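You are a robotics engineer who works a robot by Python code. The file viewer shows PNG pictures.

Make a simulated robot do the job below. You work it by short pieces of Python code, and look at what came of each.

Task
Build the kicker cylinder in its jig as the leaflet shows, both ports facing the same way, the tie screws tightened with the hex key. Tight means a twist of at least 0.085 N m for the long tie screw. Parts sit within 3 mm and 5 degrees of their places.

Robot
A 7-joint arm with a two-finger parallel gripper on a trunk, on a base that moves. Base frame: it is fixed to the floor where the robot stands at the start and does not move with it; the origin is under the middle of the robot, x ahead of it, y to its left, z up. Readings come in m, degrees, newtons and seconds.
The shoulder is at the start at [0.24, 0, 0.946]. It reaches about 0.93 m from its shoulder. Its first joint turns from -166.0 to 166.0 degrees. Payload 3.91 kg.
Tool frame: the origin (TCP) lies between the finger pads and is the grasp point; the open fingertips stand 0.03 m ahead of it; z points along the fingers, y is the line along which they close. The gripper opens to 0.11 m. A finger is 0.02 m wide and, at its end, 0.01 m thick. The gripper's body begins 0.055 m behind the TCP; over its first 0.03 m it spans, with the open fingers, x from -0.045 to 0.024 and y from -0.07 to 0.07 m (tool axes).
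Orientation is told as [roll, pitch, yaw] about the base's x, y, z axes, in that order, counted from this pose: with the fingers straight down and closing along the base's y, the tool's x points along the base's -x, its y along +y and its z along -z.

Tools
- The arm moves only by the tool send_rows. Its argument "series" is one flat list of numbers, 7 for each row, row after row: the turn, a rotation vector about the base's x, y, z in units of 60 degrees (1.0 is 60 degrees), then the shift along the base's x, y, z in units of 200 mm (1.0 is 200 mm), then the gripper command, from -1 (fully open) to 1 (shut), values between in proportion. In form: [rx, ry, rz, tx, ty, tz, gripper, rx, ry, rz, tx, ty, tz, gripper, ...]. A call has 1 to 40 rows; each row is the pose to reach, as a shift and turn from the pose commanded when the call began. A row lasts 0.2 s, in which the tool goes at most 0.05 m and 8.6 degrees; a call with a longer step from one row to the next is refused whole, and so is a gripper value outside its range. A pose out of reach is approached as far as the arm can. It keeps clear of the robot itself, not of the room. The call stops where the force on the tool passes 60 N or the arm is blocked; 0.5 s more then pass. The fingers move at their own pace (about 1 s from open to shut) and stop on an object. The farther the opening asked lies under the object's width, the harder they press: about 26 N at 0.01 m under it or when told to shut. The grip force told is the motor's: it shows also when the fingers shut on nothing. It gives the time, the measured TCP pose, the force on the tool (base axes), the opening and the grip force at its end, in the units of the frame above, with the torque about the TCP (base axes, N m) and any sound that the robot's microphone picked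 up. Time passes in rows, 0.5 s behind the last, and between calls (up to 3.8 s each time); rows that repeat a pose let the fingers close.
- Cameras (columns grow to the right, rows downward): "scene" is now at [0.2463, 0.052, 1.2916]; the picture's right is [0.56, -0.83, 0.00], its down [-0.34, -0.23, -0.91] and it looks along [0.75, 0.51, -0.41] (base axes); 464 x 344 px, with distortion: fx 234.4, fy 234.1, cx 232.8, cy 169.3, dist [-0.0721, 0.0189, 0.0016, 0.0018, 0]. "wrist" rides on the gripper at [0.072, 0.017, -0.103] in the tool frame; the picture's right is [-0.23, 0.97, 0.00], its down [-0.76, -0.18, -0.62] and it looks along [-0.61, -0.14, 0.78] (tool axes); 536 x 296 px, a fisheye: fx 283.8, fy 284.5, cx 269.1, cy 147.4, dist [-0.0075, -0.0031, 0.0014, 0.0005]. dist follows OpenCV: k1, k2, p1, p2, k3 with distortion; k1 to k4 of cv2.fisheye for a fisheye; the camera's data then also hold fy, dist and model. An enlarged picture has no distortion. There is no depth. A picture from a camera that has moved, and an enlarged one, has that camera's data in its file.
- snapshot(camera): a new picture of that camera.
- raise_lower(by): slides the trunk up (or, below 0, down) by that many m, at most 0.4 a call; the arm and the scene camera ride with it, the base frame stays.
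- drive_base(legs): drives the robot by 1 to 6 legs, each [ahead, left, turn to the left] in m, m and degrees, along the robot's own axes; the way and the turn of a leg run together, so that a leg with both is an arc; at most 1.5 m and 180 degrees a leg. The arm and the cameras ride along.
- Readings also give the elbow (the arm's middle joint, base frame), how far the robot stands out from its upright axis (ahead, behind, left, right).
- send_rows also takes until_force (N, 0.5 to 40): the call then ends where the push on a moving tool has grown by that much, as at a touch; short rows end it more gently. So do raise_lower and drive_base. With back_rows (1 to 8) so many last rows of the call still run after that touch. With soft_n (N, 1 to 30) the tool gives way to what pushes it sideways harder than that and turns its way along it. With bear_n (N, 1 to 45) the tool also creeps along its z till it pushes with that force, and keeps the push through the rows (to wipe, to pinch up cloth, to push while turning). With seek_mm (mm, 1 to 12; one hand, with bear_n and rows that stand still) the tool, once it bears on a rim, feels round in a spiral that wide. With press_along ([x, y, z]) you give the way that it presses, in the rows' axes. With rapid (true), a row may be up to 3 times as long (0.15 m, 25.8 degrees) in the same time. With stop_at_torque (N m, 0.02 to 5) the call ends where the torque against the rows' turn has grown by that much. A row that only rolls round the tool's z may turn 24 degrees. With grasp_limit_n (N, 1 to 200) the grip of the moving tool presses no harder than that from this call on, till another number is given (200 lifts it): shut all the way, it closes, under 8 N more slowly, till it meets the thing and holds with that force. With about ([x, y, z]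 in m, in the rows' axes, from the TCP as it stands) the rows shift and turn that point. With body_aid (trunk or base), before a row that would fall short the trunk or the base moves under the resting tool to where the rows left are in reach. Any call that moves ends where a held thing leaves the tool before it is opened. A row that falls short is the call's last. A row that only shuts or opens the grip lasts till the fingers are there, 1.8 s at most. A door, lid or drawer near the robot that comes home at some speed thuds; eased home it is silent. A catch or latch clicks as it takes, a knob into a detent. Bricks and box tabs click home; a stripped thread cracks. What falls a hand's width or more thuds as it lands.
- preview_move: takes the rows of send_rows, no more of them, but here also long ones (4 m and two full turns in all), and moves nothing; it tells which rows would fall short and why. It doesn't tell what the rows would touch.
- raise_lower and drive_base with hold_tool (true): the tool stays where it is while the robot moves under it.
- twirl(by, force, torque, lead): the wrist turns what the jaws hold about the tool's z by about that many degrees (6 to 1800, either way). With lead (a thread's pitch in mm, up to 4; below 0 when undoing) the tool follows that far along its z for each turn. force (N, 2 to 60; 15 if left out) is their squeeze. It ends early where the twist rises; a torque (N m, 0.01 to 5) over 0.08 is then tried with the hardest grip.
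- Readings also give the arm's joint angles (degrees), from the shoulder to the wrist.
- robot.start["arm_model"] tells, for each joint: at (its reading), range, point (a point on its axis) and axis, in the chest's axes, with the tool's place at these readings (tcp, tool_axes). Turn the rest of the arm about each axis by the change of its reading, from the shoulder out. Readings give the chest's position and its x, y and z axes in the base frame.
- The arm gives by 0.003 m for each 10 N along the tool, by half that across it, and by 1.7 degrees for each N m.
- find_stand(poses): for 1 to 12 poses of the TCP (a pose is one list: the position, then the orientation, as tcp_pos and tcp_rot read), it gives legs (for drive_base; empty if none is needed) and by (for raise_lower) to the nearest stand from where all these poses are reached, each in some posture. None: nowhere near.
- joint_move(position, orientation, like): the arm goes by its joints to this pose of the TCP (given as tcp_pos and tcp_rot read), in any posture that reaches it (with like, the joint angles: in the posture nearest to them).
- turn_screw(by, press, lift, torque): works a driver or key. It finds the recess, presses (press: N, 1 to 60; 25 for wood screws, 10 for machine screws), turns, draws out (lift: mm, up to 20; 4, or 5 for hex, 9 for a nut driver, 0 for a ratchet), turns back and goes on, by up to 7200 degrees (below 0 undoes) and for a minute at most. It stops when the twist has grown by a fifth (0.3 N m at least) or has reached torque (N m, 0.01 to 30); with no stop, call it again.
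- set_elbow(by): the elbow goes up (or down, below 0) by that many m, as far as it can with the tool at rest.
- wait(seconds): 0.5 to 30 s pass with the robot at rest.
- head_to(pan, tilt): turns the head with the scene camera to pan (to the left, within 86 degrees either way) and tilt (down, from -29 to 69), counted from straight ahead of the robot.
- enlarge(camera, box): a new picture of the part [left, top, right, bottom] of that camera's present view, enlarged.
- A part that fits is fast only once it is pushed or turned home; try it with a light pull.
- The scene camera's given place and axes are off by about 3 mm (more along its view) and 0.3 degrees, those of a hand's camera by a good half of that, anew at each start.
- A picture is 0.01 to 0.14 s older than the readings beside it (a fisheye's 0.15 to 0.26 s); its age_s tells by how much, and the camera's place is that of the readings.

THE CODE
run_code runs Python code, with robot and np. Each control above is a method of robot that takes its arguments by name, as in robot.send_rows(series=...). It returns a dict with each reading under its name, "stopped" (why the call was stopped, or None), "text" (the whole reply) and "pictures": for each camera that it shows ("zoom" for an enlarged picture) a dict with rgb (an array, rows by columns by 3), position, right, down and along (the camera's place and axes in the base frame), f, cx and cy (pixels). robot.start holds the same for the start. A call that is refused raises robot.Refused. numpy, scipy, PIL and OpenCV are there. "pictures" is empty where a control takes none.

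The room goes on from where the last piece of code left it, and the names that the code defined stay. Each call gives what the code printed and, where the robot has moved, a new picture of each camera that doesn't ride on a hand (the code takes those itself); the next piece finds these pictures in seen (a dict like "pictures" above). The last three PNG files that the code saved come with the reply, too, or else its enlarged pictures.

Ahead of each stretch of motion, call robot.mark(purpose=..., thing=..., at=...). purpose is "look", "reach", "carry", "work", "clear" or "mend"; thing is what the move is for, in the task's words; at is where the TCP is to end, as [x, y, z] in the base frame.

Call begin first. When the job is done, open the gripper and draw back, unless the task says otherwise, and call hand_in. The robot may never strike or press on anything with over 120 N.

Request:
begin()

```text
The code runs in /workdir/runs/start0.
time_s: 0.0
tcp_pos: [0.3703, 0.3073, 1.1259]
tcp_rot: [0.0, 0.0, 0.0]
wrist_force: [0.6, 0.5, 0.0]
ft_torque: [0.0, 0.02, -0.02]
gripper_width: 0.1101
grasp_force: 0.1
joint angles: [-1.6, 121.9, -50.1, 101.7, -46.0, 115.2, -54.6]
elbow: [0.5318, 0.0372, 1.1525]
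trunk travel left (down, up): [-0.461, 0.222]
robot x, y, heading: [0.0007, -0.0006, -0.3]
stands out: [0.61, 0.34, 0.377, 0.34]
chest position: [0.1395, -0.0003, 0.9454]
chest axes: [[1.0, 0.0, 0.0], [0.0, 1.0, 0.0], [0.0, 0.0, 1.0]]
head pan, tilt: [34.3, 24.2]
at 0 s; pictures: scene
```

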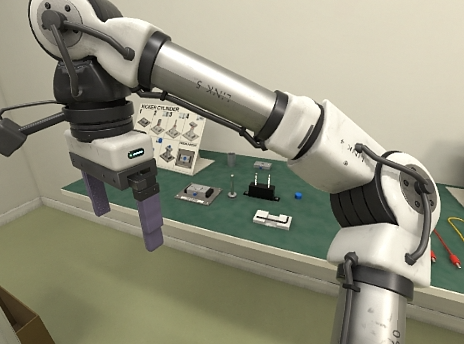

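```python
from PIL import Image
import cv2
print({k:v for k,v in robot.start.items() if k not in('pictures',)})
def save(p,name,scale=1):
    im=Image.fromarray(np.asarray(p['rgb']).astype('uint8'))
    if scale!=1: im=im.resize((int(im.width*scale),int(im.height*scale)),Image.LANCZOS)
    im.save(name)
z=robot.enlarge(camera='scene',box=[125,90,215,180])
print(z['text']); p=z['pictures']['zoom']; print({k:v for k,v in p.items() if k!='rgb'},p['rgb'].shape)
save(p,'a.png')
z=robot.enlarge(camera='scene',box=[165,140,315,240]);save(z['pictures']['zoom'],'b.png')
z=robot.snapshot(camera='wrist');save(z['pictures']['wrist'],'c.png',2)
```

```text
{'stopped': None, 'text': 'time_s: 0.0\ntcp_pos: [0.3703, 0.3073, 1.1259]\ntcp_rot: [0.0, 0.0, 0.0]\nwrist_force: [0.6, 0.5, 0.0]\nft_torque: [0.0, 0.02, -0.02]\ngripper_width: 0.1101\ngrasp_force: 0.1\njoint angles: [-1.6, 121.9, -50.1, 101.7, -46.0, 115.2, -54.6]\nelbow: [0.5318, 0.0372, 1.1525]\ntrunk travel left (down, up): [-0.461, 0.222]\nrobot x, y, heading: [0.0007, -0.0006, -0.3]\nstands out: [0.61, 0.34, 0.377, 0.34]\nchest position: [0.1395, -0.0003, 0.9454]\nchest axes: [[1.0, 0.0, 0.0], [0.0, 1.0, 0.0], [0.0, 0.0, 1.0]]\nhead pan, tilt: [34.3, 24.2]', 'time_s': 0.0, 'tcp_pos': [0.3703, 0.3073, 1.1259], 'tcp_rot': [0.0, 0.0, 0.0], 'wrist_force': [0.6, 0.5, 0.0], 'ft_torque': [0.0, 0.02, -0.02], 'gripper_width': 0.1101, 'grasp_force': 0.1, 'joint angles': [-1.6, 121.9, -50.1, 101.7, -46.0, 115.2, -54.6], 'elbow': [0.5318, 0.0372, 1.1525], 'trunk travel left (down, up)': [-0.461, 0.222], 'robot x, y, heading': [0.0007, -0.0006, -0.3], 'stands out': [0.61, 0.34, 0.377, 0.34], 'chest position': [0.1395, -0.0003, 0.9454], 'chest axes': [[1.0, 0.0, 0.0], [0.0, 1.0, 0.0], [0.0, 0.0, 1.0]], 'head pan, tilt': [34.3, 24.2], 'arm_model':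 {'at': [-1.55, 121.91, -50.13, 101.71, -46.04, 115.16, -54.62], 'range': [[-164.0, 164.0], [-66.0, 124.0], [-147.0, 147.0], [2.0, 147.0], [-164.0, 164.0], [-115.0, 115.0], [-172.0, 172.0]], 'point': [[0.1, 0.0, 0.1], [0.1, 0.0, 0.0], [0.1916, 0.0025, 0.0571], [0.3928, 0.035, 0.2095], [0.3592, 0.1262, 0.2807], [0.2308, 0.3068, 0.3848], [0.2308, 0.3068, 0.3148]], 'axis': [[0.0, 0.0, -1.0], [0.0271, -0.9996, 0.0], [0.8486, 0.023, 0.5286], [-0.3882, -0.6517, 0.6516], [-0.5242, 0.7376, 0.4255], [-0.8151, -0.5794, 0.0002], [-0.0004, 0.0002, -1.0]], 'slides': [False, False, False, False, False, False, False], 'tcp': [0.2307, 0.3068, 0.1798], 'tool_axes': [[-1.0, -0.0005, 0.0004], [-0.0005, 1.0, 0.0002], [-0.0004, 0.0002, -1.0]]}}
3.77 times; it has an f, cx and cy of its own
{'position': array([0.2463, 0.052 , 1.2916]), 'right': array([ 0.5632, -0.8263,  0.    ]), 'down': array([-0.3393, -0.2313, -0.9118]), 'along': array([ 0.7534,  0.5135, -0.4106]), 'f': 882.6, 'cx': 474.1, 'cy': 307.4, 'age_s': 0.024} (348, 464, 3)
at 0 s; pictures: a.png, b.png, c.png
```

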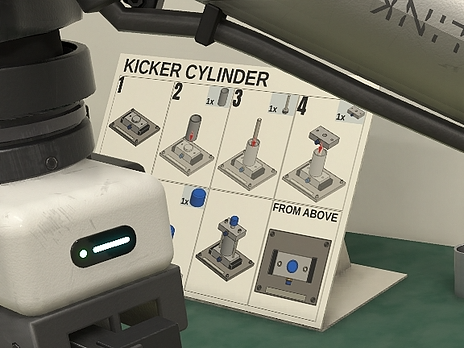

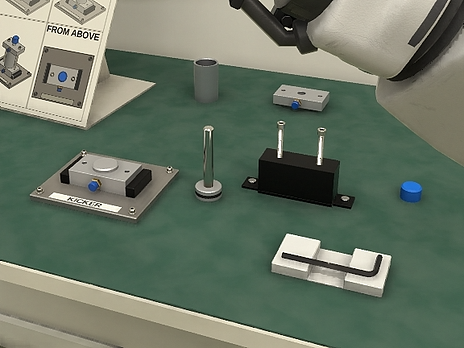

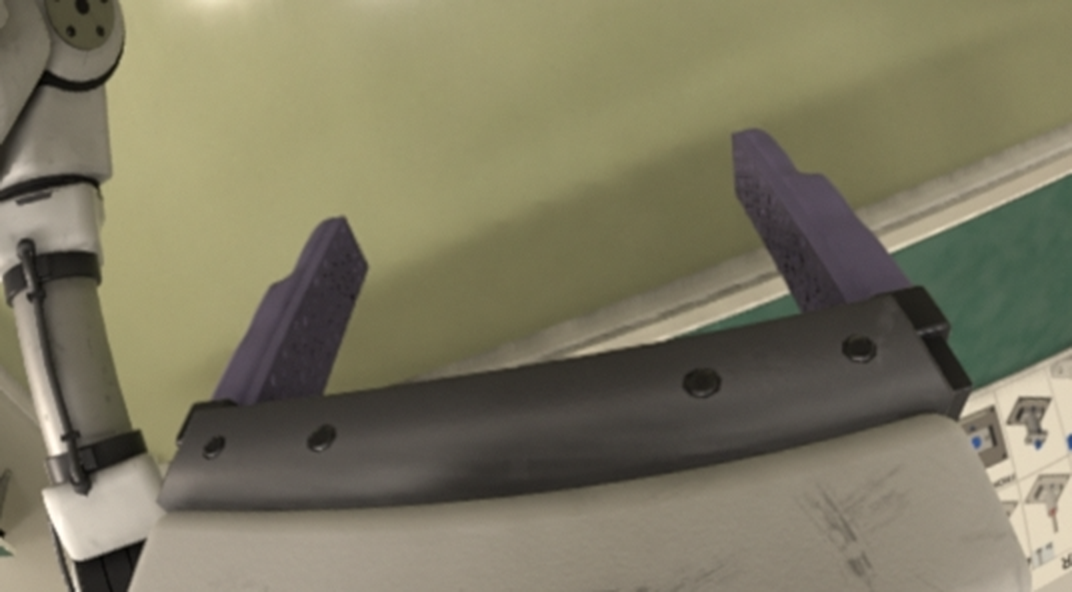

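```python
def zoom(box,name,cam='scene',scale=2):
    z=robot.enlarge(camera=cam,box=box); p=z['pictures']['zoom']; save(p,name,scale); return p
za=zoom([135,100,205,145],'a.png')
zb=zoom([145,130,205,180],'b.png')
zc=zoom([170,165,245,215],'c.png')
```

```text
at 0 s; pictures: a.png, b.png, c.png
```

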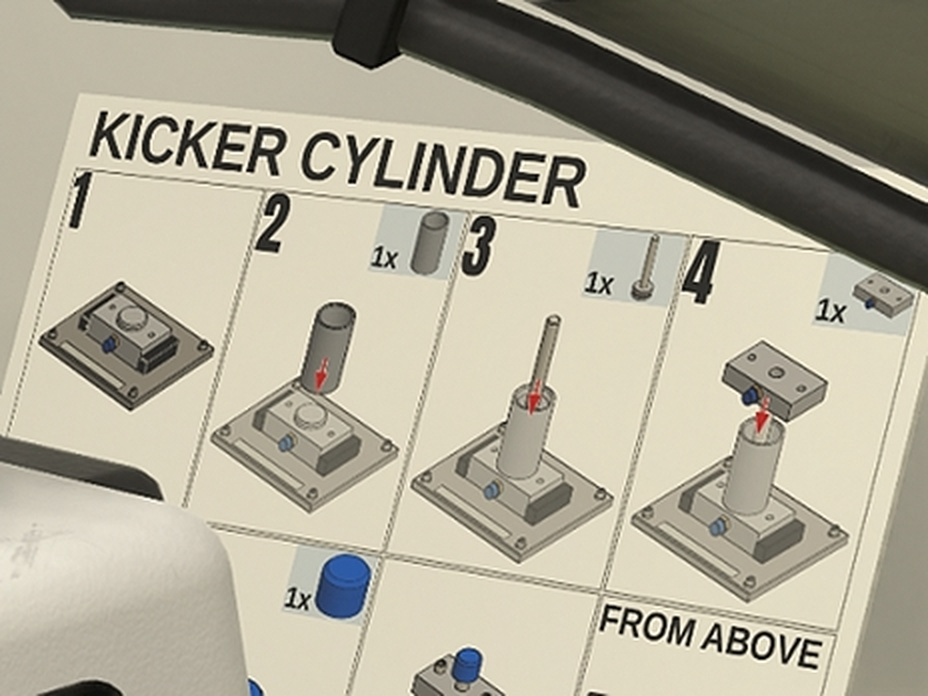

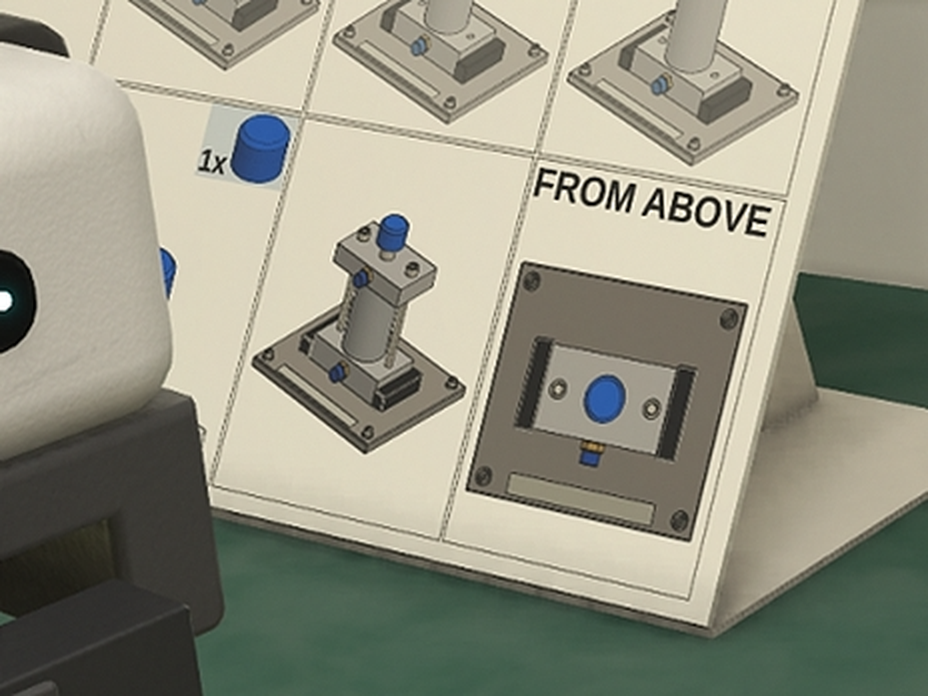

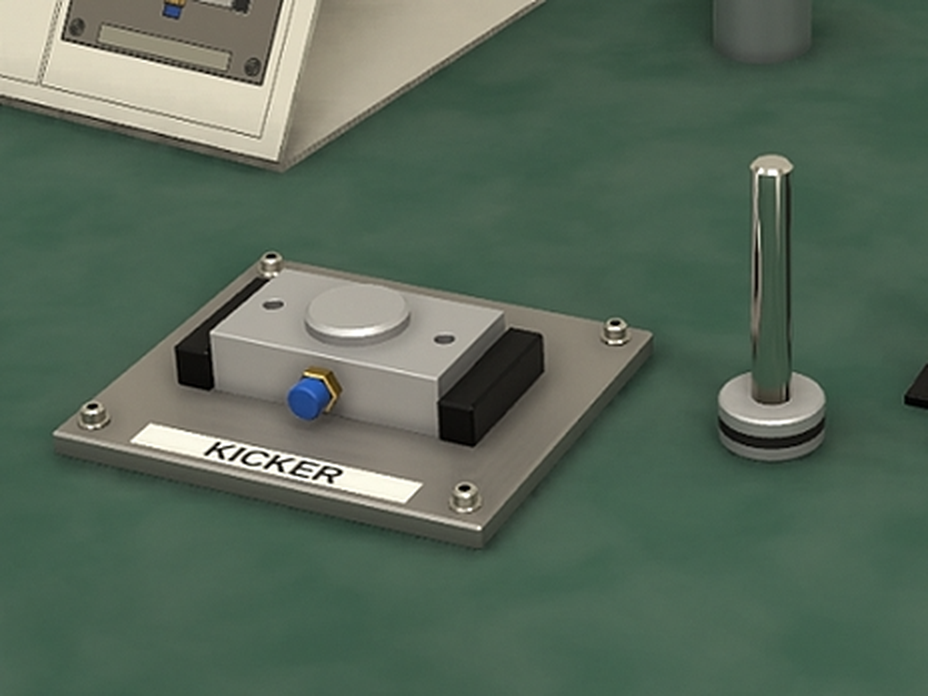

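```python
zd=zoom([218,143,284,183],'a.png')
ze=zoom([236,168,312,210],'b.png')
zf=zoom([244,195,304,240],'c.png')
s0=robot.snapshot(camera='scene')['pictures']['scene']
print({k:v for k,v in s0.items() if k!='rgb'})
```

```text
{'position': array([0.2463, 0.052 , 1.2916]), 'right': array([ 0.5632, -0.8263,  0.    ]), 'down': array([-0.3393, -0.2313, -0.9118]), 'along': array([ 0.7534,  0.5135, -0.4106]), 'f': 234.4, 'cx': 232.8, 'cy': 169.3, 'fy': 234.1, 'dist': array([-0.0721,  0.0189,  0.0016,  0.0018,  0.    ]), 'model': 'radial', 'age_s': 0.024}
at 0 s; pictures: a.png, b.png, c.png
```

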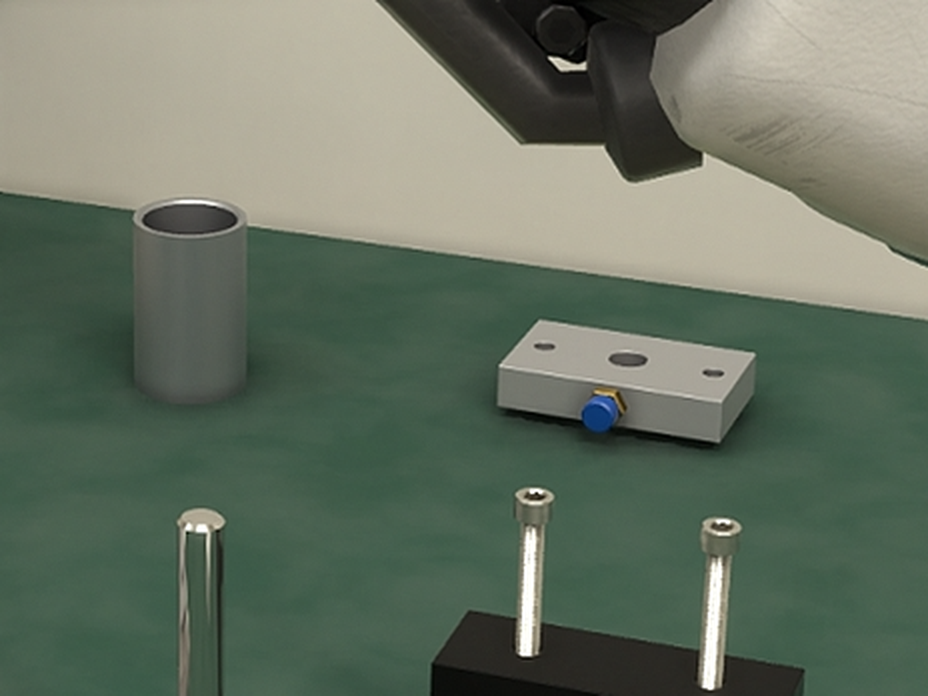

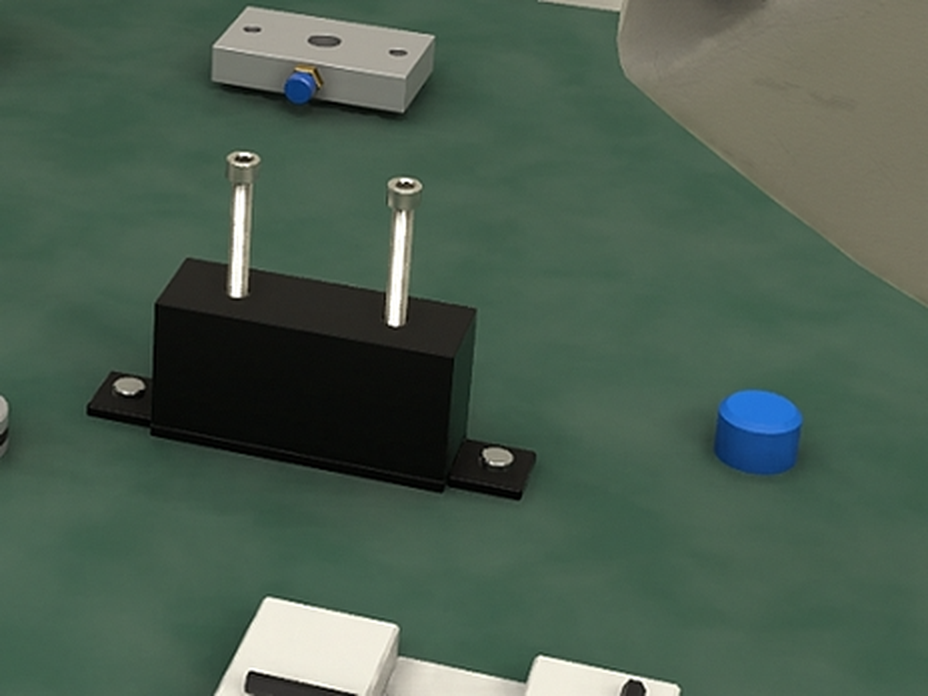

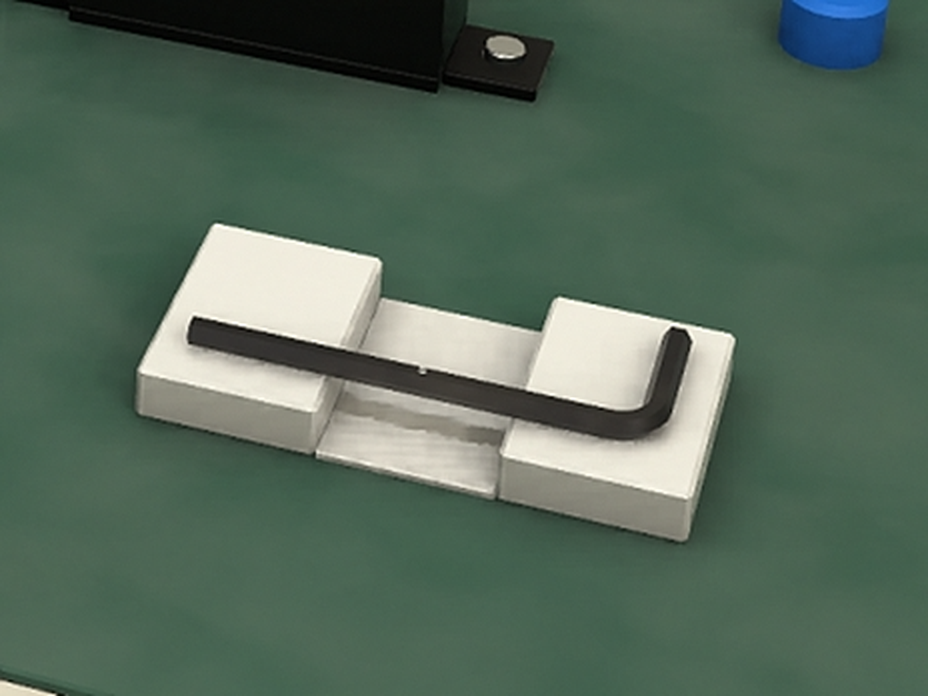

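```python
from scipy.spatial.transform import Rotation as Rot
from scipy.optimize import least_squares
np.set_printoptions(precision=4,suppress=True)
def Rc(p):
    M=np.array([p['right'],p['down'],p['along']],float).T
    U,_,V=np.linalg.svd(M); return U@V
def ray(p,u,v,scale=1):
    # u,v in the saved picture (scaled)
    u=(u+0.5)/scale-0.5; v=(v+0.5)/scale-0.5
    K=np.array([[p['f'],0,p['cx']],[0,p.get('fy',p['f']),p['cy']],[0,0,1]],float)
    pt=np.array([[[u,v]]],float)
    if 'dist' in p and p.get('model')=='radial': x=cv2.undistortPoints(pt,K,np.array(p['dist'],float))[0,0]
    elif 'dist' in p: x=cv2.fisheye.undistortPoints(pt,K,np.array(p['dist'],float)[:4])[0,0]
    else: x=np.array([(u-p['cx'])/p['f'],(v-p['cy'])/p['f']])
    d=Rc(p)@np.array([x[0],x[1],1]); return np.array(p['position'],float),d/np.linalg.norm(d)
def onz(p,u,v,z,scale=1):
    o,d=ray(p,u,v,scale); return o+d*(z-o[2])/d[2]
def proj(p,P,scale=1):
    P=np.atleast_2d(np.array(P,float)); c=(P-np.array(p['position']))@Rc(p)
    K=np.array([[p['f'],0,p['cx']],[0,p.get('fy',p['f']),p['cy']],[0,0,1]],float)
    if 'dist' in p and p.get('model')=='radial': uv=cv2.projectPoints(c,np.zeros(3),np.zeros(3),K,np.array(p['dist'],float))[0][:,0]
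    elif 'dist' in p: uv=cv2.fisheye.projectPoints(c[:,None,:].copy(),np.zeros(3),np.zeros(3),K,np.array(p['dist'],float)[:4])[0][:,0]
    else: uv=c[:,:2]/c[:,2:]*p['f']+[p['cx'],p['cy']]
    return (uv+0.5)*scale-0.5
def tri(rays):
    A=np.zeros((3,3));b=np.zeros(3)
    for o,d in rays:
        M=np.eye(3)-np.outer(d,d);A+=M;b+=M@o
    X=np.linalg.solve(A,b)
    return X,[float(np.linalg.norm(np.cross(X-o,d))) for o,d in rays]
w0=robot.snapshot(camera='wrist')['pictures']['wrist']
print({k:v for k,v in w0.items() if k!='rgb'})
wz=zoom([440,150,536,290],'a.png','wrist')
save(s0,'b.png',2)
```

```text
{'position': array([0.2973, 0.3242, 1.2285]), 'right': array([0.2266, 0.974 , 0.0004]), 'down': array([ 0.7616, -0.1774,  0.6233]), 'along': array([ 0.6071, -0.141 , -0.782 ]), 'f': 283.8, 'cx': 269.1, 'cy': 147.4, 'fy': 284.5, 'dist': array([-0.0075, -0.0031,  0.0014,  0.0005]), 'model': 'fisheye', 'age_s': 0.247}
at 0 s; pictures: a.png, b.png
```

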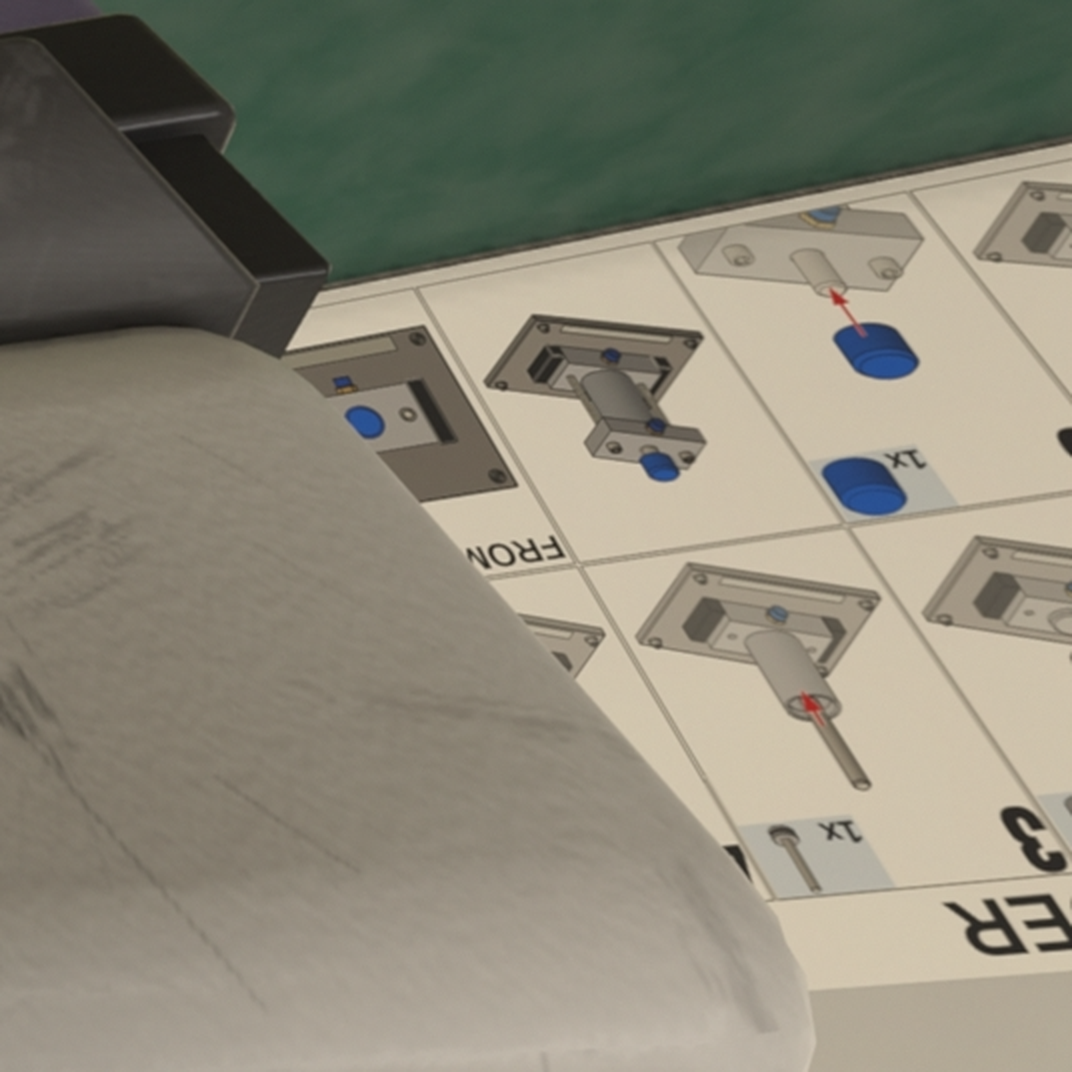

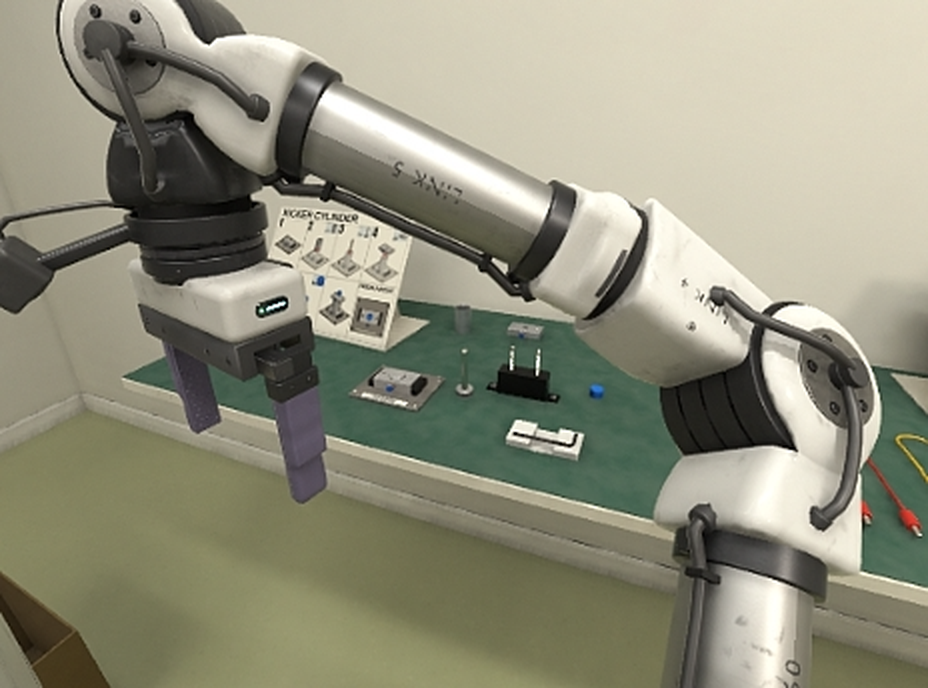

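```python
prs=[((581,566),(535,155)),((846,524),(305,114)),((418,289),(443,540)),((365,421),(605,398))]
L=[]
for a,b in prs:
    X,e=tri([ray(wz,*a,2),ray(zb,*b,2)]);print(X,e);L.append(X)
L=np.array(L);c=L.mean(0);n=np.linalg.svd(L-c)[2][2];print(n)
for uv in [(715,634),(225,518)]:
    o,d=ray(zb,*uv,2);print(o+d*((c-o)@n)/(d@n))
for zt in [0.86,0.88,0.90]:
    print(zt)
    for nm,uv in dict(corner=(122,376),e1=(330,433),e2=(660,522),e3=(925,590),back1=(415,300),back2=(570,320),jig=(396,390),piston=(464,392),barrel=(462,331),cap=(524,337),rack=(523,395),bumper=(596,395),key=(545,448)).items():
        print(' ',nm,onz(s0,*uv,zt,2))
print('floor',onz(s0,82,405,0,2),onz(s0,0,450,0,2),onz(s0,660,600,0,2),onz(s0,80,688,0,2))
```

```text
[0.955  0.8283 0.9707] [0.0028504019219879545, 0.002850401921987944]
[0.9485 0.9345 0.9675] [0.003852560645717004, 0.0038525606457166075]
[0.8892 0.8185 0.8579] [0.0028754642882196585, 0.0028754642882198303]
[0.9215 0.7707 0.9075] [0.003416085494624032, 0.0034160854946243087]
[ 0.8609  0.0424 -0.507 ]
[0.8944 0.7016 0.8565]
[0.8791 0.9157 0.8485]
0.86
  corner [0.5094 1.0556 0.86  ]
  e1 [0.6232 0.5663 0.86  ]
  e2 [0.7239 0.0931 0.86  ]
  e3 [ 0.7793 -0.1687  0.86  ]
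  back1 [1.1762 0.8565 0.86  ]
  back2 [1.2783 0.4445 0.86  ]
  jig [0.7812 0.5702 0.86  ]
  piston [0.845  0.4646 0.86  ]
  barrel [1.0709 0.6256 0.86  ]
  cap [1.1217 0.4899 0.86  ]
  rack [0.8953 0.3722 0.86  ]
  bumper [0.9681 0.2644 0.86  ]
  key [0.7788 0.2735 0.86  ]
0.88
  corner [0.4972 1.009  0.88  ]
  e1 [0.6058 0.5425 0.88  ]
  e2 [0.7017 0.0911 0.88  ]
  e3 [ 0.7546 -0.1585  0.88  ]
  back1 [1.1331 0.8193 0.88  ]
  back2 [1.2305 0.4263 0.88  ]
  jig [0.7564 0.5462 0.88  ]
  piston [0.8172 0.4455 0.88  ]
  barrel [1.0327 0.599  0.88  ]
  cap [1.0812 0.4696 0.88  ]
  rack [0.8652 0.3574 0.88  ]
  bumper [0.9347 0.2545 0.88  ]
  key [0.7541 0.2632 0.88  ]
0.9
  corner [0.4851 0.9625 0.9   ]
  e1 [0.5883 0.5187 0.9   ]
  e2 [0.6796 0.0892 0.9   ]
  e3 [ 0.7299 -0.1483  0.9   ]
  back1 [1.0901 0.782  0.9   ]
  back2 [1.1827 0.4081 0.9   ]
  jig [0.7316 0.5222 0.9   ]
  piston [0.7895 0.4264 0.9   ]
  barrel [0.9945 0.5724 0.9   ]
  cap [1.0406 0.4493 0.9   ]
  rack [0.8352 0.3426 0.9   ]
  bumper [0.9012 0.2447 0.9   ]
  key [0.7295 0.2529 0.9   ]
floor [0.7661 2.8793 0.    ] [0.388 2.747 0.   ] [1.3517 0.0937 0.    ] [0.2308 1.258  0.    ]
at 0 s; pictures: none, as the robot has not moved
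```

```python
am=robot.start['arm_model']
Q0=np.array(am['at']);PT=np.array(am['point']);AX=np.array(am['axis']);AX/=np.linalg.norm(AX,axis=1)[:,None];RG=np.array(am['range'])
T0=np.array(am['tcp']);RT0=np.array(am['tool_axes']).T
def fk(q):
    R=np.eye(3);t=np.zeros(3);pts=[]
    for i in range(7):
        pts.append(R@PT[i]+t)
        Ri=Rot.from_rotvec(AX[i]*np.radians(q[i]-Q0[i])).as_matrix()
        t=R@(PT[i]-Ri@PT[i])+t;R=R@Ri
    return R@T0+t,R@RT0,np.array(pts)
RD=np.diag([-1.,1,-1])
def Rof(rpy): return Rot.from_euler('xyz',rpy,degrees=True).as_matrix()@RD
def rpyof(R): return Rot.from_matrix(R@RD).as_euler('xyz',degrees=True)
def Rz(a): return Rot.from_euler('z',a,degrees=True).as_matrix()
def Rx(a): return Rot.from_euler('x',a,degrees=True).as_matrix()
def Ry(a): return Rot.from_euler('y',a,degrees=True).as_matrix()
def ik(p,R,q0,w=0.02):
    mid=RG.mean(1);half=(RG[:,1]-RG[:,0])/2
    def f(q):
        a,b,_=fk(q)
        return np.r_[(a-p)*10,Rot.from_matrix(b@R.T).as_rotvec()*3,w*((q-mid)/half)**5]
    s=least_squares(f,np.clip(q0,RG[:,0]+.5,RG[:,1]-.5),bounds=(RG[:,0],RG[:,1]),x_scale=50,max_nfev=60)
    return s.x,np.linalg.norm(s.fun[:6])
# table coords: u from edge, v left
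zt=0.85
P={'barrel':([.46,.39,zt+.05],Rof([0,0,0])),'barrelup':([.46,.39,zt+.15],Rof([0,0,0])),'jig':([.16,.398,zt+.08],Rof([0,0,0])),'jigup':([.16,.398,zt+.23],Rof([0,0,0])),'cap':([.48,.243,zt+.035],Rof([0,0,0])),
'rackup':([.23,.175,zt+.2],Rof([0,0,0])),'bump':([.28,.05,zt+.035],Rof([0,0,0])),'key':([.09,.09,zt+.025],Rx(50)@Rof([0,0,-90]))}
for su,sv,up in [(-.16,.15,0.1),(-.16,.15,0.2),(-.16,.22,0.2),(-.14,.22,0.15)]:
    print(su,sv,up)
    ch=np.array([su-.1,sv,.9454+up])
    for k,(p,R) in P.items():
        q,e=ik(np.array(p)-ch,R,Q0);print('  ',k,q.round(0),round(e,3),(fk(q)[2][3]+ch).round(2))
```

```text
-0.16 0.15 0.1
   barrel [   7.   99.  -95.   57.  -80.   90. -131.] 0.0 [0.2  0.14 1.1 ]
   barrelup [   4.  106.  -93.   49.  -76.   98. -134.] 0.0 [0.19 0.16 1.14]
   jig [ 24. 102. -82. 121. -76.  90. -82.] 0.0 [0.17 0.04 1.12]
   jigup [ 23. 111. -67. 110. -61. 103. -86.] 0.0 [0.16 0.05 1.19]
   cap [  24.   97.  -95.   64.  -81.   89. -140.] 0.0 [0.18 0.04 1.09]
   rackup [  59.  109.  -68.  116.  -63.  100. -118.] 0.0 [ 0.04 -0.12  1.18]
   bump [  70.   98.  -89.  114.  -82.   88. -136.] 0.0 [-0.   -0.17  1.1 ]
   key [110.  83. -94. 136. -52.  72. -70.] 0.0 [-0.25 -0.2   1.  ]
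-0.16 0.15 0.2
   barrel [   7.   90.  -97.   57.  -86.   84. -130.] 0.0 [0.2  0.14 1.14]
   barrelup [   7.   99.  -95.   57.  -80.   90. -131.] 0.0 [0.2  0.14 1.2 ]
   jig [ 23.  95. -95. 123. -88.  83. -81.] 0.0 [0.18 0.04 1.18]
   jigup [ 24. 105. -76. 119. -70.  94. -83.] 0.0 [0.17 0.04 1.25]
   cap [  23.   89.  -98.   64.  -88.   83. -140.] 0.0 [0.18 0.04 1.13]
   rackup [  60.  103.  -79.  123.  -73.   92. -115.] 0.0 [ 0.05 -0.14  1.23]
   bump [  69.   92. -100.  113.  -92.   80. -136.] 0.0 [ 0.   -0.17  1.15]
   key [ 111.   74. -108.  132.  -66.   71.  -76.] 0.0 [-0.25 -0.18  1.03]
-0.16 0.22 0.2
   barrel [  17.   91.  -98.   65.  -86.   83. -132.] 0.0 [0.19 0.15 1.14]
   barrelup [  17.   99.  -94.   65.  -80.   90. -133.] 0.0 [0.19 0.15 1.2 ]
   jig [ 36.  95. -94. 130. -89.  83. -86.] 0.0 [0.15 0.04 1.18]
   jigup [ 37. 105. -74. 126. -69.  94. -89.] 0.0 [0.14 0.04 1.25]
   cap [  31.   89.  -98.   66.  -88.   83. -145.] 0.0 [0.17 0.07 1.13]
   rackup [  70.  103.  -79.  123.  -73.   92. -126.] 0.0 [-0.01 -0.1   1.23]
   bump [  75.   92. -100.  109.  -91.   80. -146.] 0.0 [-0.03 -0.12  1.15]
   key [ 113.   79. -107.  123.  -58.   75.  -87.] 0.0 [-0.26 -0.12  1.06]
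-0.14 0.22 0.15
   barrel [  20.   95.  -96.   72.  -83.   86. -128.] 0.0 [0.21 0.13 1.13]
   barrelup [  19.  103.  -91.   69.  -78.   94. -130.] 0.0 [0.2  0.14 1.18]
   jig [ 37.  99. -87. 133. -81.  87. -83.] 0.0 [0.17 0.04 1.15]
   jigup [ 37. 108. -67. 125. -62.  98. -87.] 0.0 [0.15 0.04 1.22]
   cap [  34.   94.  -96.   73.  -85.   85. -142.] 0.0 [0.18 0.05 1.12]
   rackup [  72.  106.  -72.  123.  -67.   96. -125.] 0.0 [-0.  -0.1  1.2]
   bump [  79.   95.  -94.  114.  -87.   84. -145.] 0.0 [-0.03 -0.12  1.12]
   key [ 116.   85. -102.  128.  -52.   76.  -86.] 0.0 [-0.27 -0.12  1.05]
at 0 s; pictures: none, as the robot has not moved
```

```python
robot.mark(purpose='reach',thing='barrel',at=[1.09,0.64,0.90])
r=robot.drive_base(legs=[[0.27,0.335,0]]);print(r['text'])
s1=robot.snapshot(camera='scene')['pictures']['scene'];save(s1,'a.png',2)
```

```text
time_s: 3.1
tcp_pos: [0.6387, 0.6472, 1.125]
tcp_rot: [0.0, 0.1, -0.6]
wrist_force: [-0.3, 0.2, 0.8]
ft_torque: [-0.03, 0.06, 0.01]
gripper_width: 0.1101
grasp_force: 0.1
joint angles: [-1.6, 121.9, -50.2, 101.7, -46.0, 115.2, -54.6]
elbow: [0.7983, 0.371, 1.1549]
trunk travel left (down, up): [-0.461, 0.222]
robot x, y, heading: [0.265, 0.3456, -0.6]
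stands out: [0.611, 0.34, 0.377, 0.34]
chest position: [0.4035, 0.3441, 0.9473]
chest axes: [[0.9999, -0.0121, -0.0004], [0.0121, 0.9999, -0.0003], [0.0004, 0.0003, 1.0]]
head pan, tilt: [34.3, 24.2]
at 3 s; pictures: scene, a.png
```

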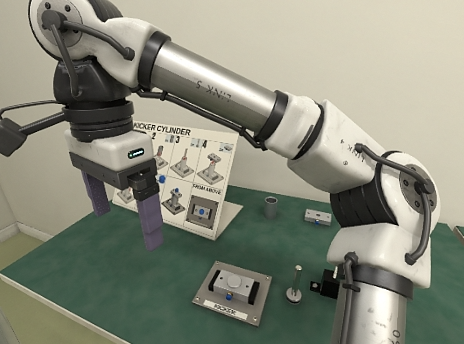

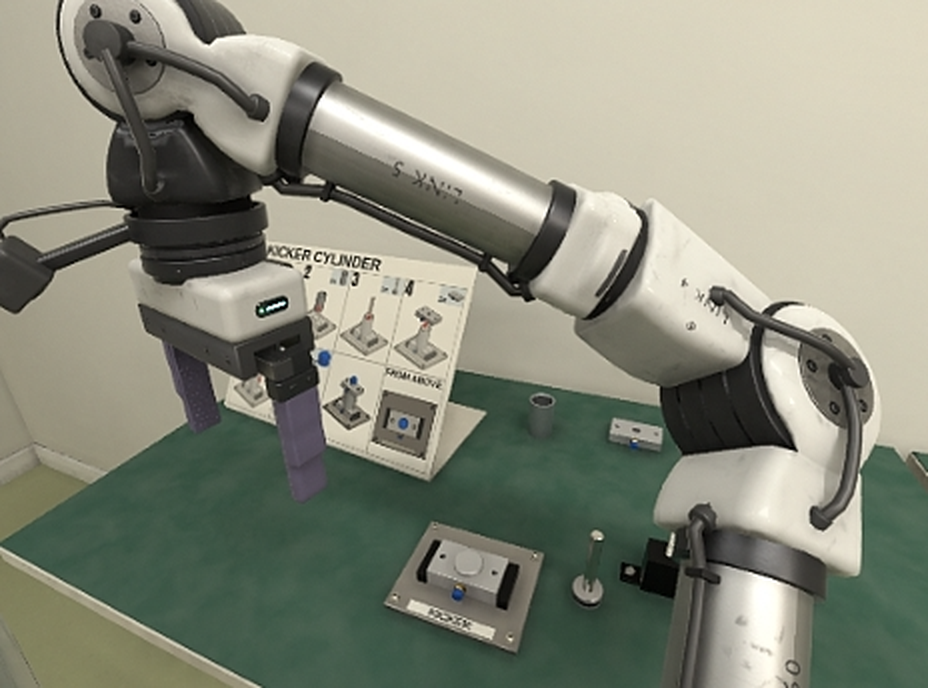

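```python
z1j=zoom([190,258,278,330],'a.png')
z1b=zoom([258,185,335,235],'b.png')
z1p=zoom([265,258,342,312],'c.png')
```

```text
at 3 s; pictures: a.png, b.png, c.png
```

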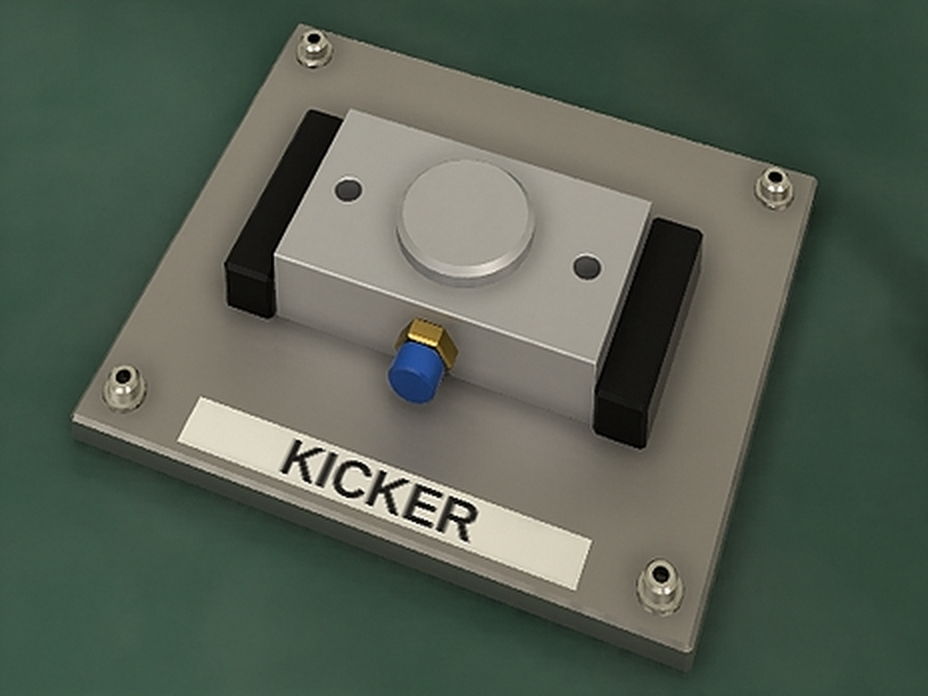

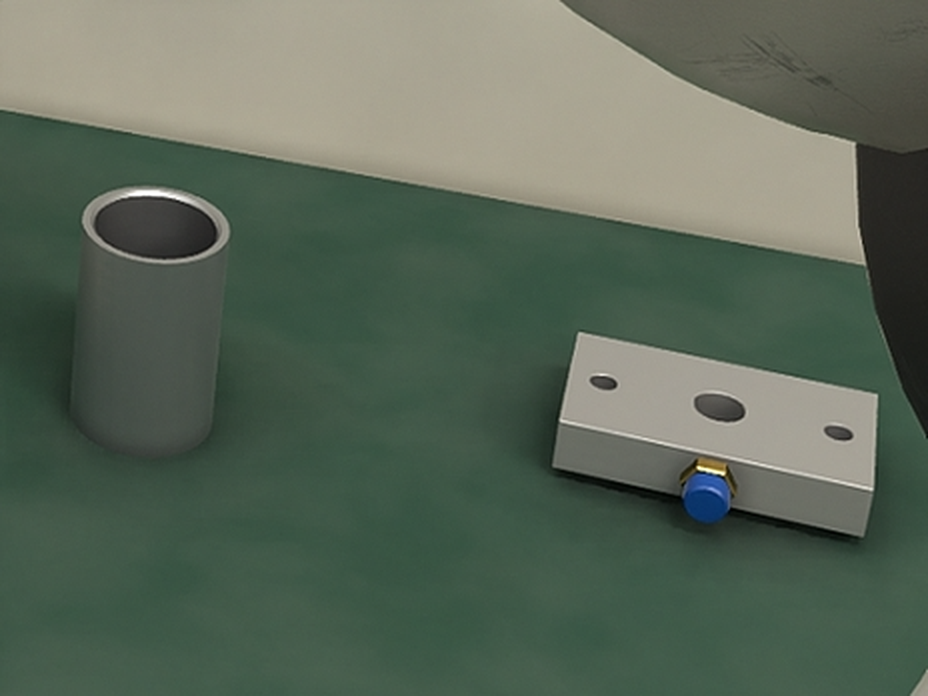

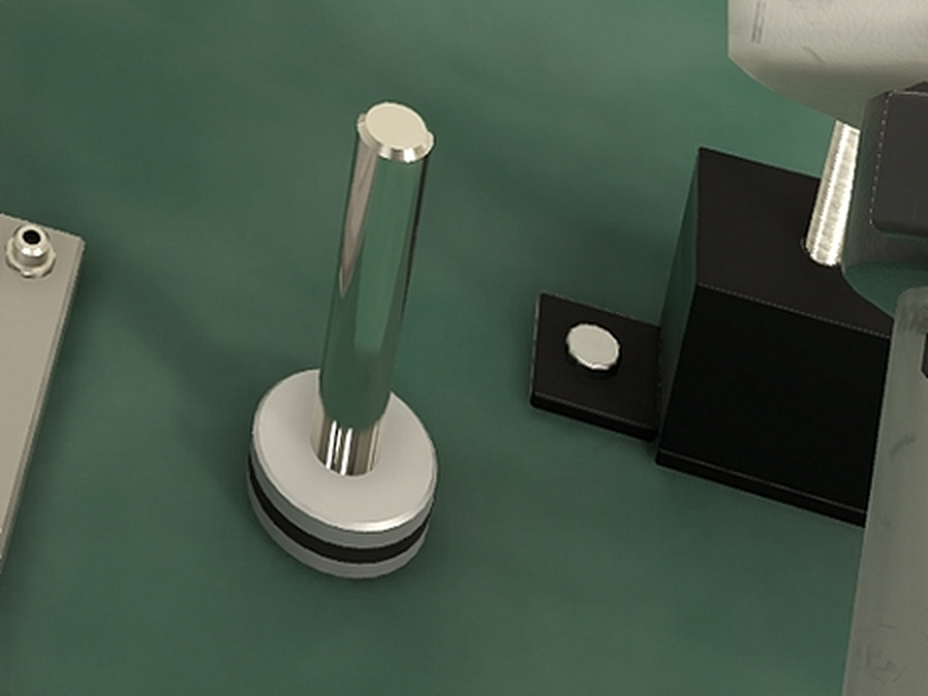

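```python
obs={'holeL':[(zc,273,303),(z1j,348,189)],'holeR':[(zc,444,338),(z1j,587,267)],'spig':[(zc,358,307),(z1j,465,214)],
'bFL':[(zc,92,406),(z1j,123,376)],'bFR':[(zc,464,488),(z1j,661,575)],'bBR':[(zc,615,323),(z1j,775,177)],'bBL':[(zc,271,257),(z1j,313,39)],
'plateFRbot':[(zc,482,548),(z1j,690,671)],'cFL':[(zc,211,333),(z1j,275,254)],'cFR':[(zc,438,379),(z1j,595,361)],'cBR':[(zc,504,312),(z1j,652,202)],
'rodtop':[(zc,771,161),(z1p,395,126)],'barreltop':[(zd,190,217),(z1b,156,225)],'tL':[(zd,544,346),(z1b,603,382)],'tC':[(zd,628,359),(z1b,720,407)],'tR':[(zd,713,373),(z1b,838,433)],
'rackbolt':[(ze,128,385),(z1p,593,346)],'rackFLtop':[(ze,155,305),(z1p,695,287)],'rackFLbot':[(ze,151,436),(z1p,657,465)]}
X1={}
for k,v in obs.items():
    X1[k],e=tri([ray(p,a,b,2) for p,a,b in v]);print(k,X1[k],np.round(e[0]*1000,1))
d=X1['holeL']-X1['holeR'];print(np.linalg.norm(d),np.degrees(np.arctan2(d[1],d[0]))-90)
d=X1['bFL']-X1['bFR'];print(np.linalg.norm(d),np.degrees(np.arctan2(d[1],d[0]))-90)
d=X1['tL']-X1['tR'];print(np.linalg.norm(d),np.degrees(np.arctan2(d[1],d[0]))-90)
w1=robot.snapshot(camera='wrist')['pictures']['wrist'];save(w1,'a.png',2)
zl=zoom([105,150,182,210],'b.png')
```

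```text
holeL [0.7933 0.6102 0.8764] 0.5
holeR [0.8063 0.5538 0.876 ] 0.5
spig [0.7998 0.5819 0.8806] 0.8
bFL [0.7367 0.6302 0.8614] 0.5
bFR [0.7638 0.5114 0.8612] 0.4
bBR [0.8636 0.5344 0.8609] 0.5
bBL [0.8364 0.6534 0.8608] 0.6
plateFRbot [0.7579 0.5009 0.8485] 0.6
cFL [0.771  0.6143 0.875 ] 0.5
cFR [0.7884 0.5412 0.8746] 0.6
cBR [0.83   0.5504 0.8751] 0.4
rodtop [0.8536 0.4691 0.9379] 0.6
barreltop [1.0939 0.6376 0.9079] 0.7
tL [1.1504 0.5324 0.8665] 0.6
tC [1.1557 0.5035 0.8667] 0.6
tR [1.1617 0.4753 0.8663] 0.7
rackbolt [0.9046 0.4393 0.8544] 0.5
rackFLtop [0.8925 0.4238 0.8922] 0.7
rackFLbot [0.8922 0.4235 0.8476] 0.5
0.05785681826424102 12.979205276546438
0.12189166783223622 12.835569413183066
0.058139379206435665 11.267236594108866
at 3 s; pictures: a.png, b.png
```

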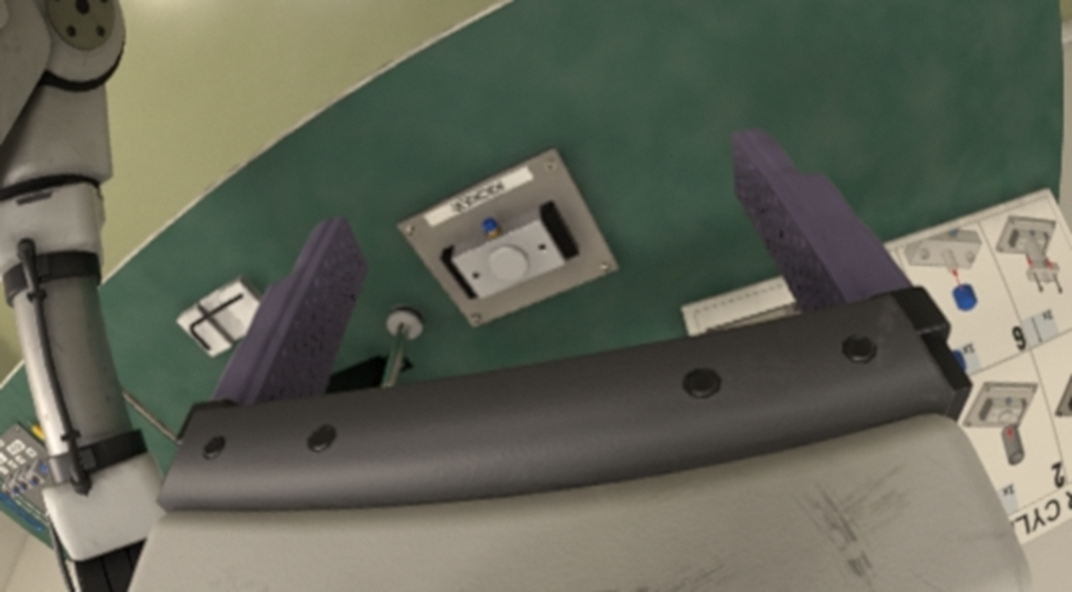

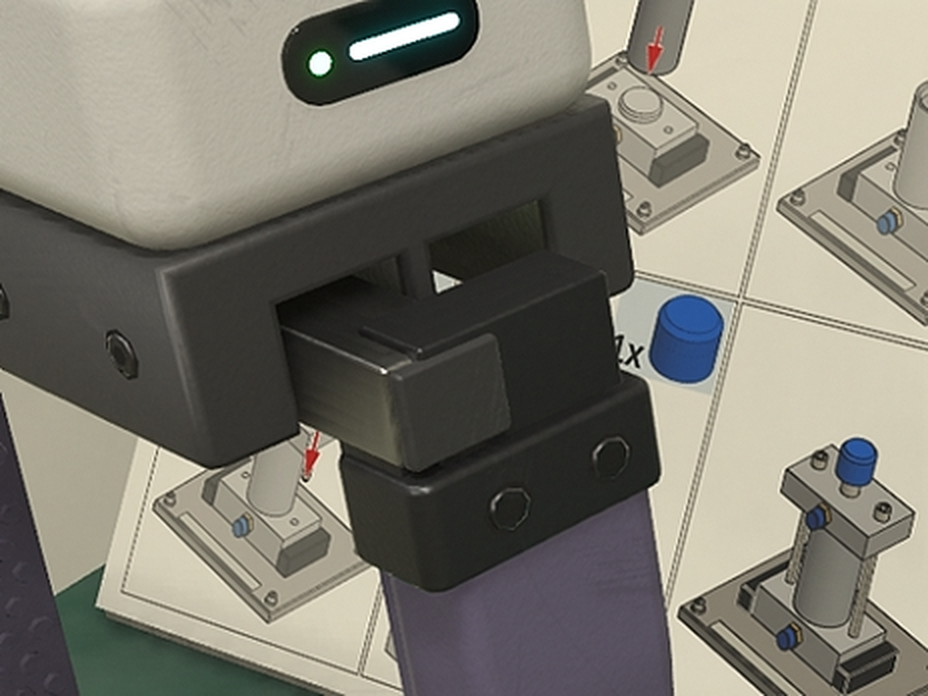

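```python
w1l=zoom([470,95,536,180],'a.png','wrist')
Image.open('a.png').rotate(180).save('a.png')
w1j=zoom([195,70,315,168],'b.png','wrist')
w1k=zoom([80,130,150,185],'c.png','wrist')
print({k:v for k,v in w1j.items() if k!='rgb'},w1j['rgb'].shape)
print({k:v for k,v in w1.items() if k!='rgb'})
```

```text
{'position': array([0.565 , 0.665 , 1.2288]), 'right': array([ 0.2375,  0.9713, -0.0018]), 'down': array([ 0.7601, -0.1846,  0.6231]), 'along': array([ 0.605 , -0.1494, -0.7821]), 'f': 1213.1, 'cx': 332.8, 'cy': 396.2, 'age_s': 0.239} (536, 536, 3)
{'position': array([0.565 , 0.665 , 1.2288]), 'right': array([ 0.2375,  0.9713, -0.0018]), 'down': array([ 0.7601, -0.1846,  0.6231]), 'along': array([ 0.605 , -0.1494, -0.7821]), 'f': 283.8, 'cx': 269.1, 'cy': 147.4, 'fy': 284.5, 'dist': array([-0.0075, -0.0031,  0.0014,  0.0005]), 'model': 'fisheye', 'age_s': 0.239}
at 3 s; pictures: a.png, b.png, c.png
```

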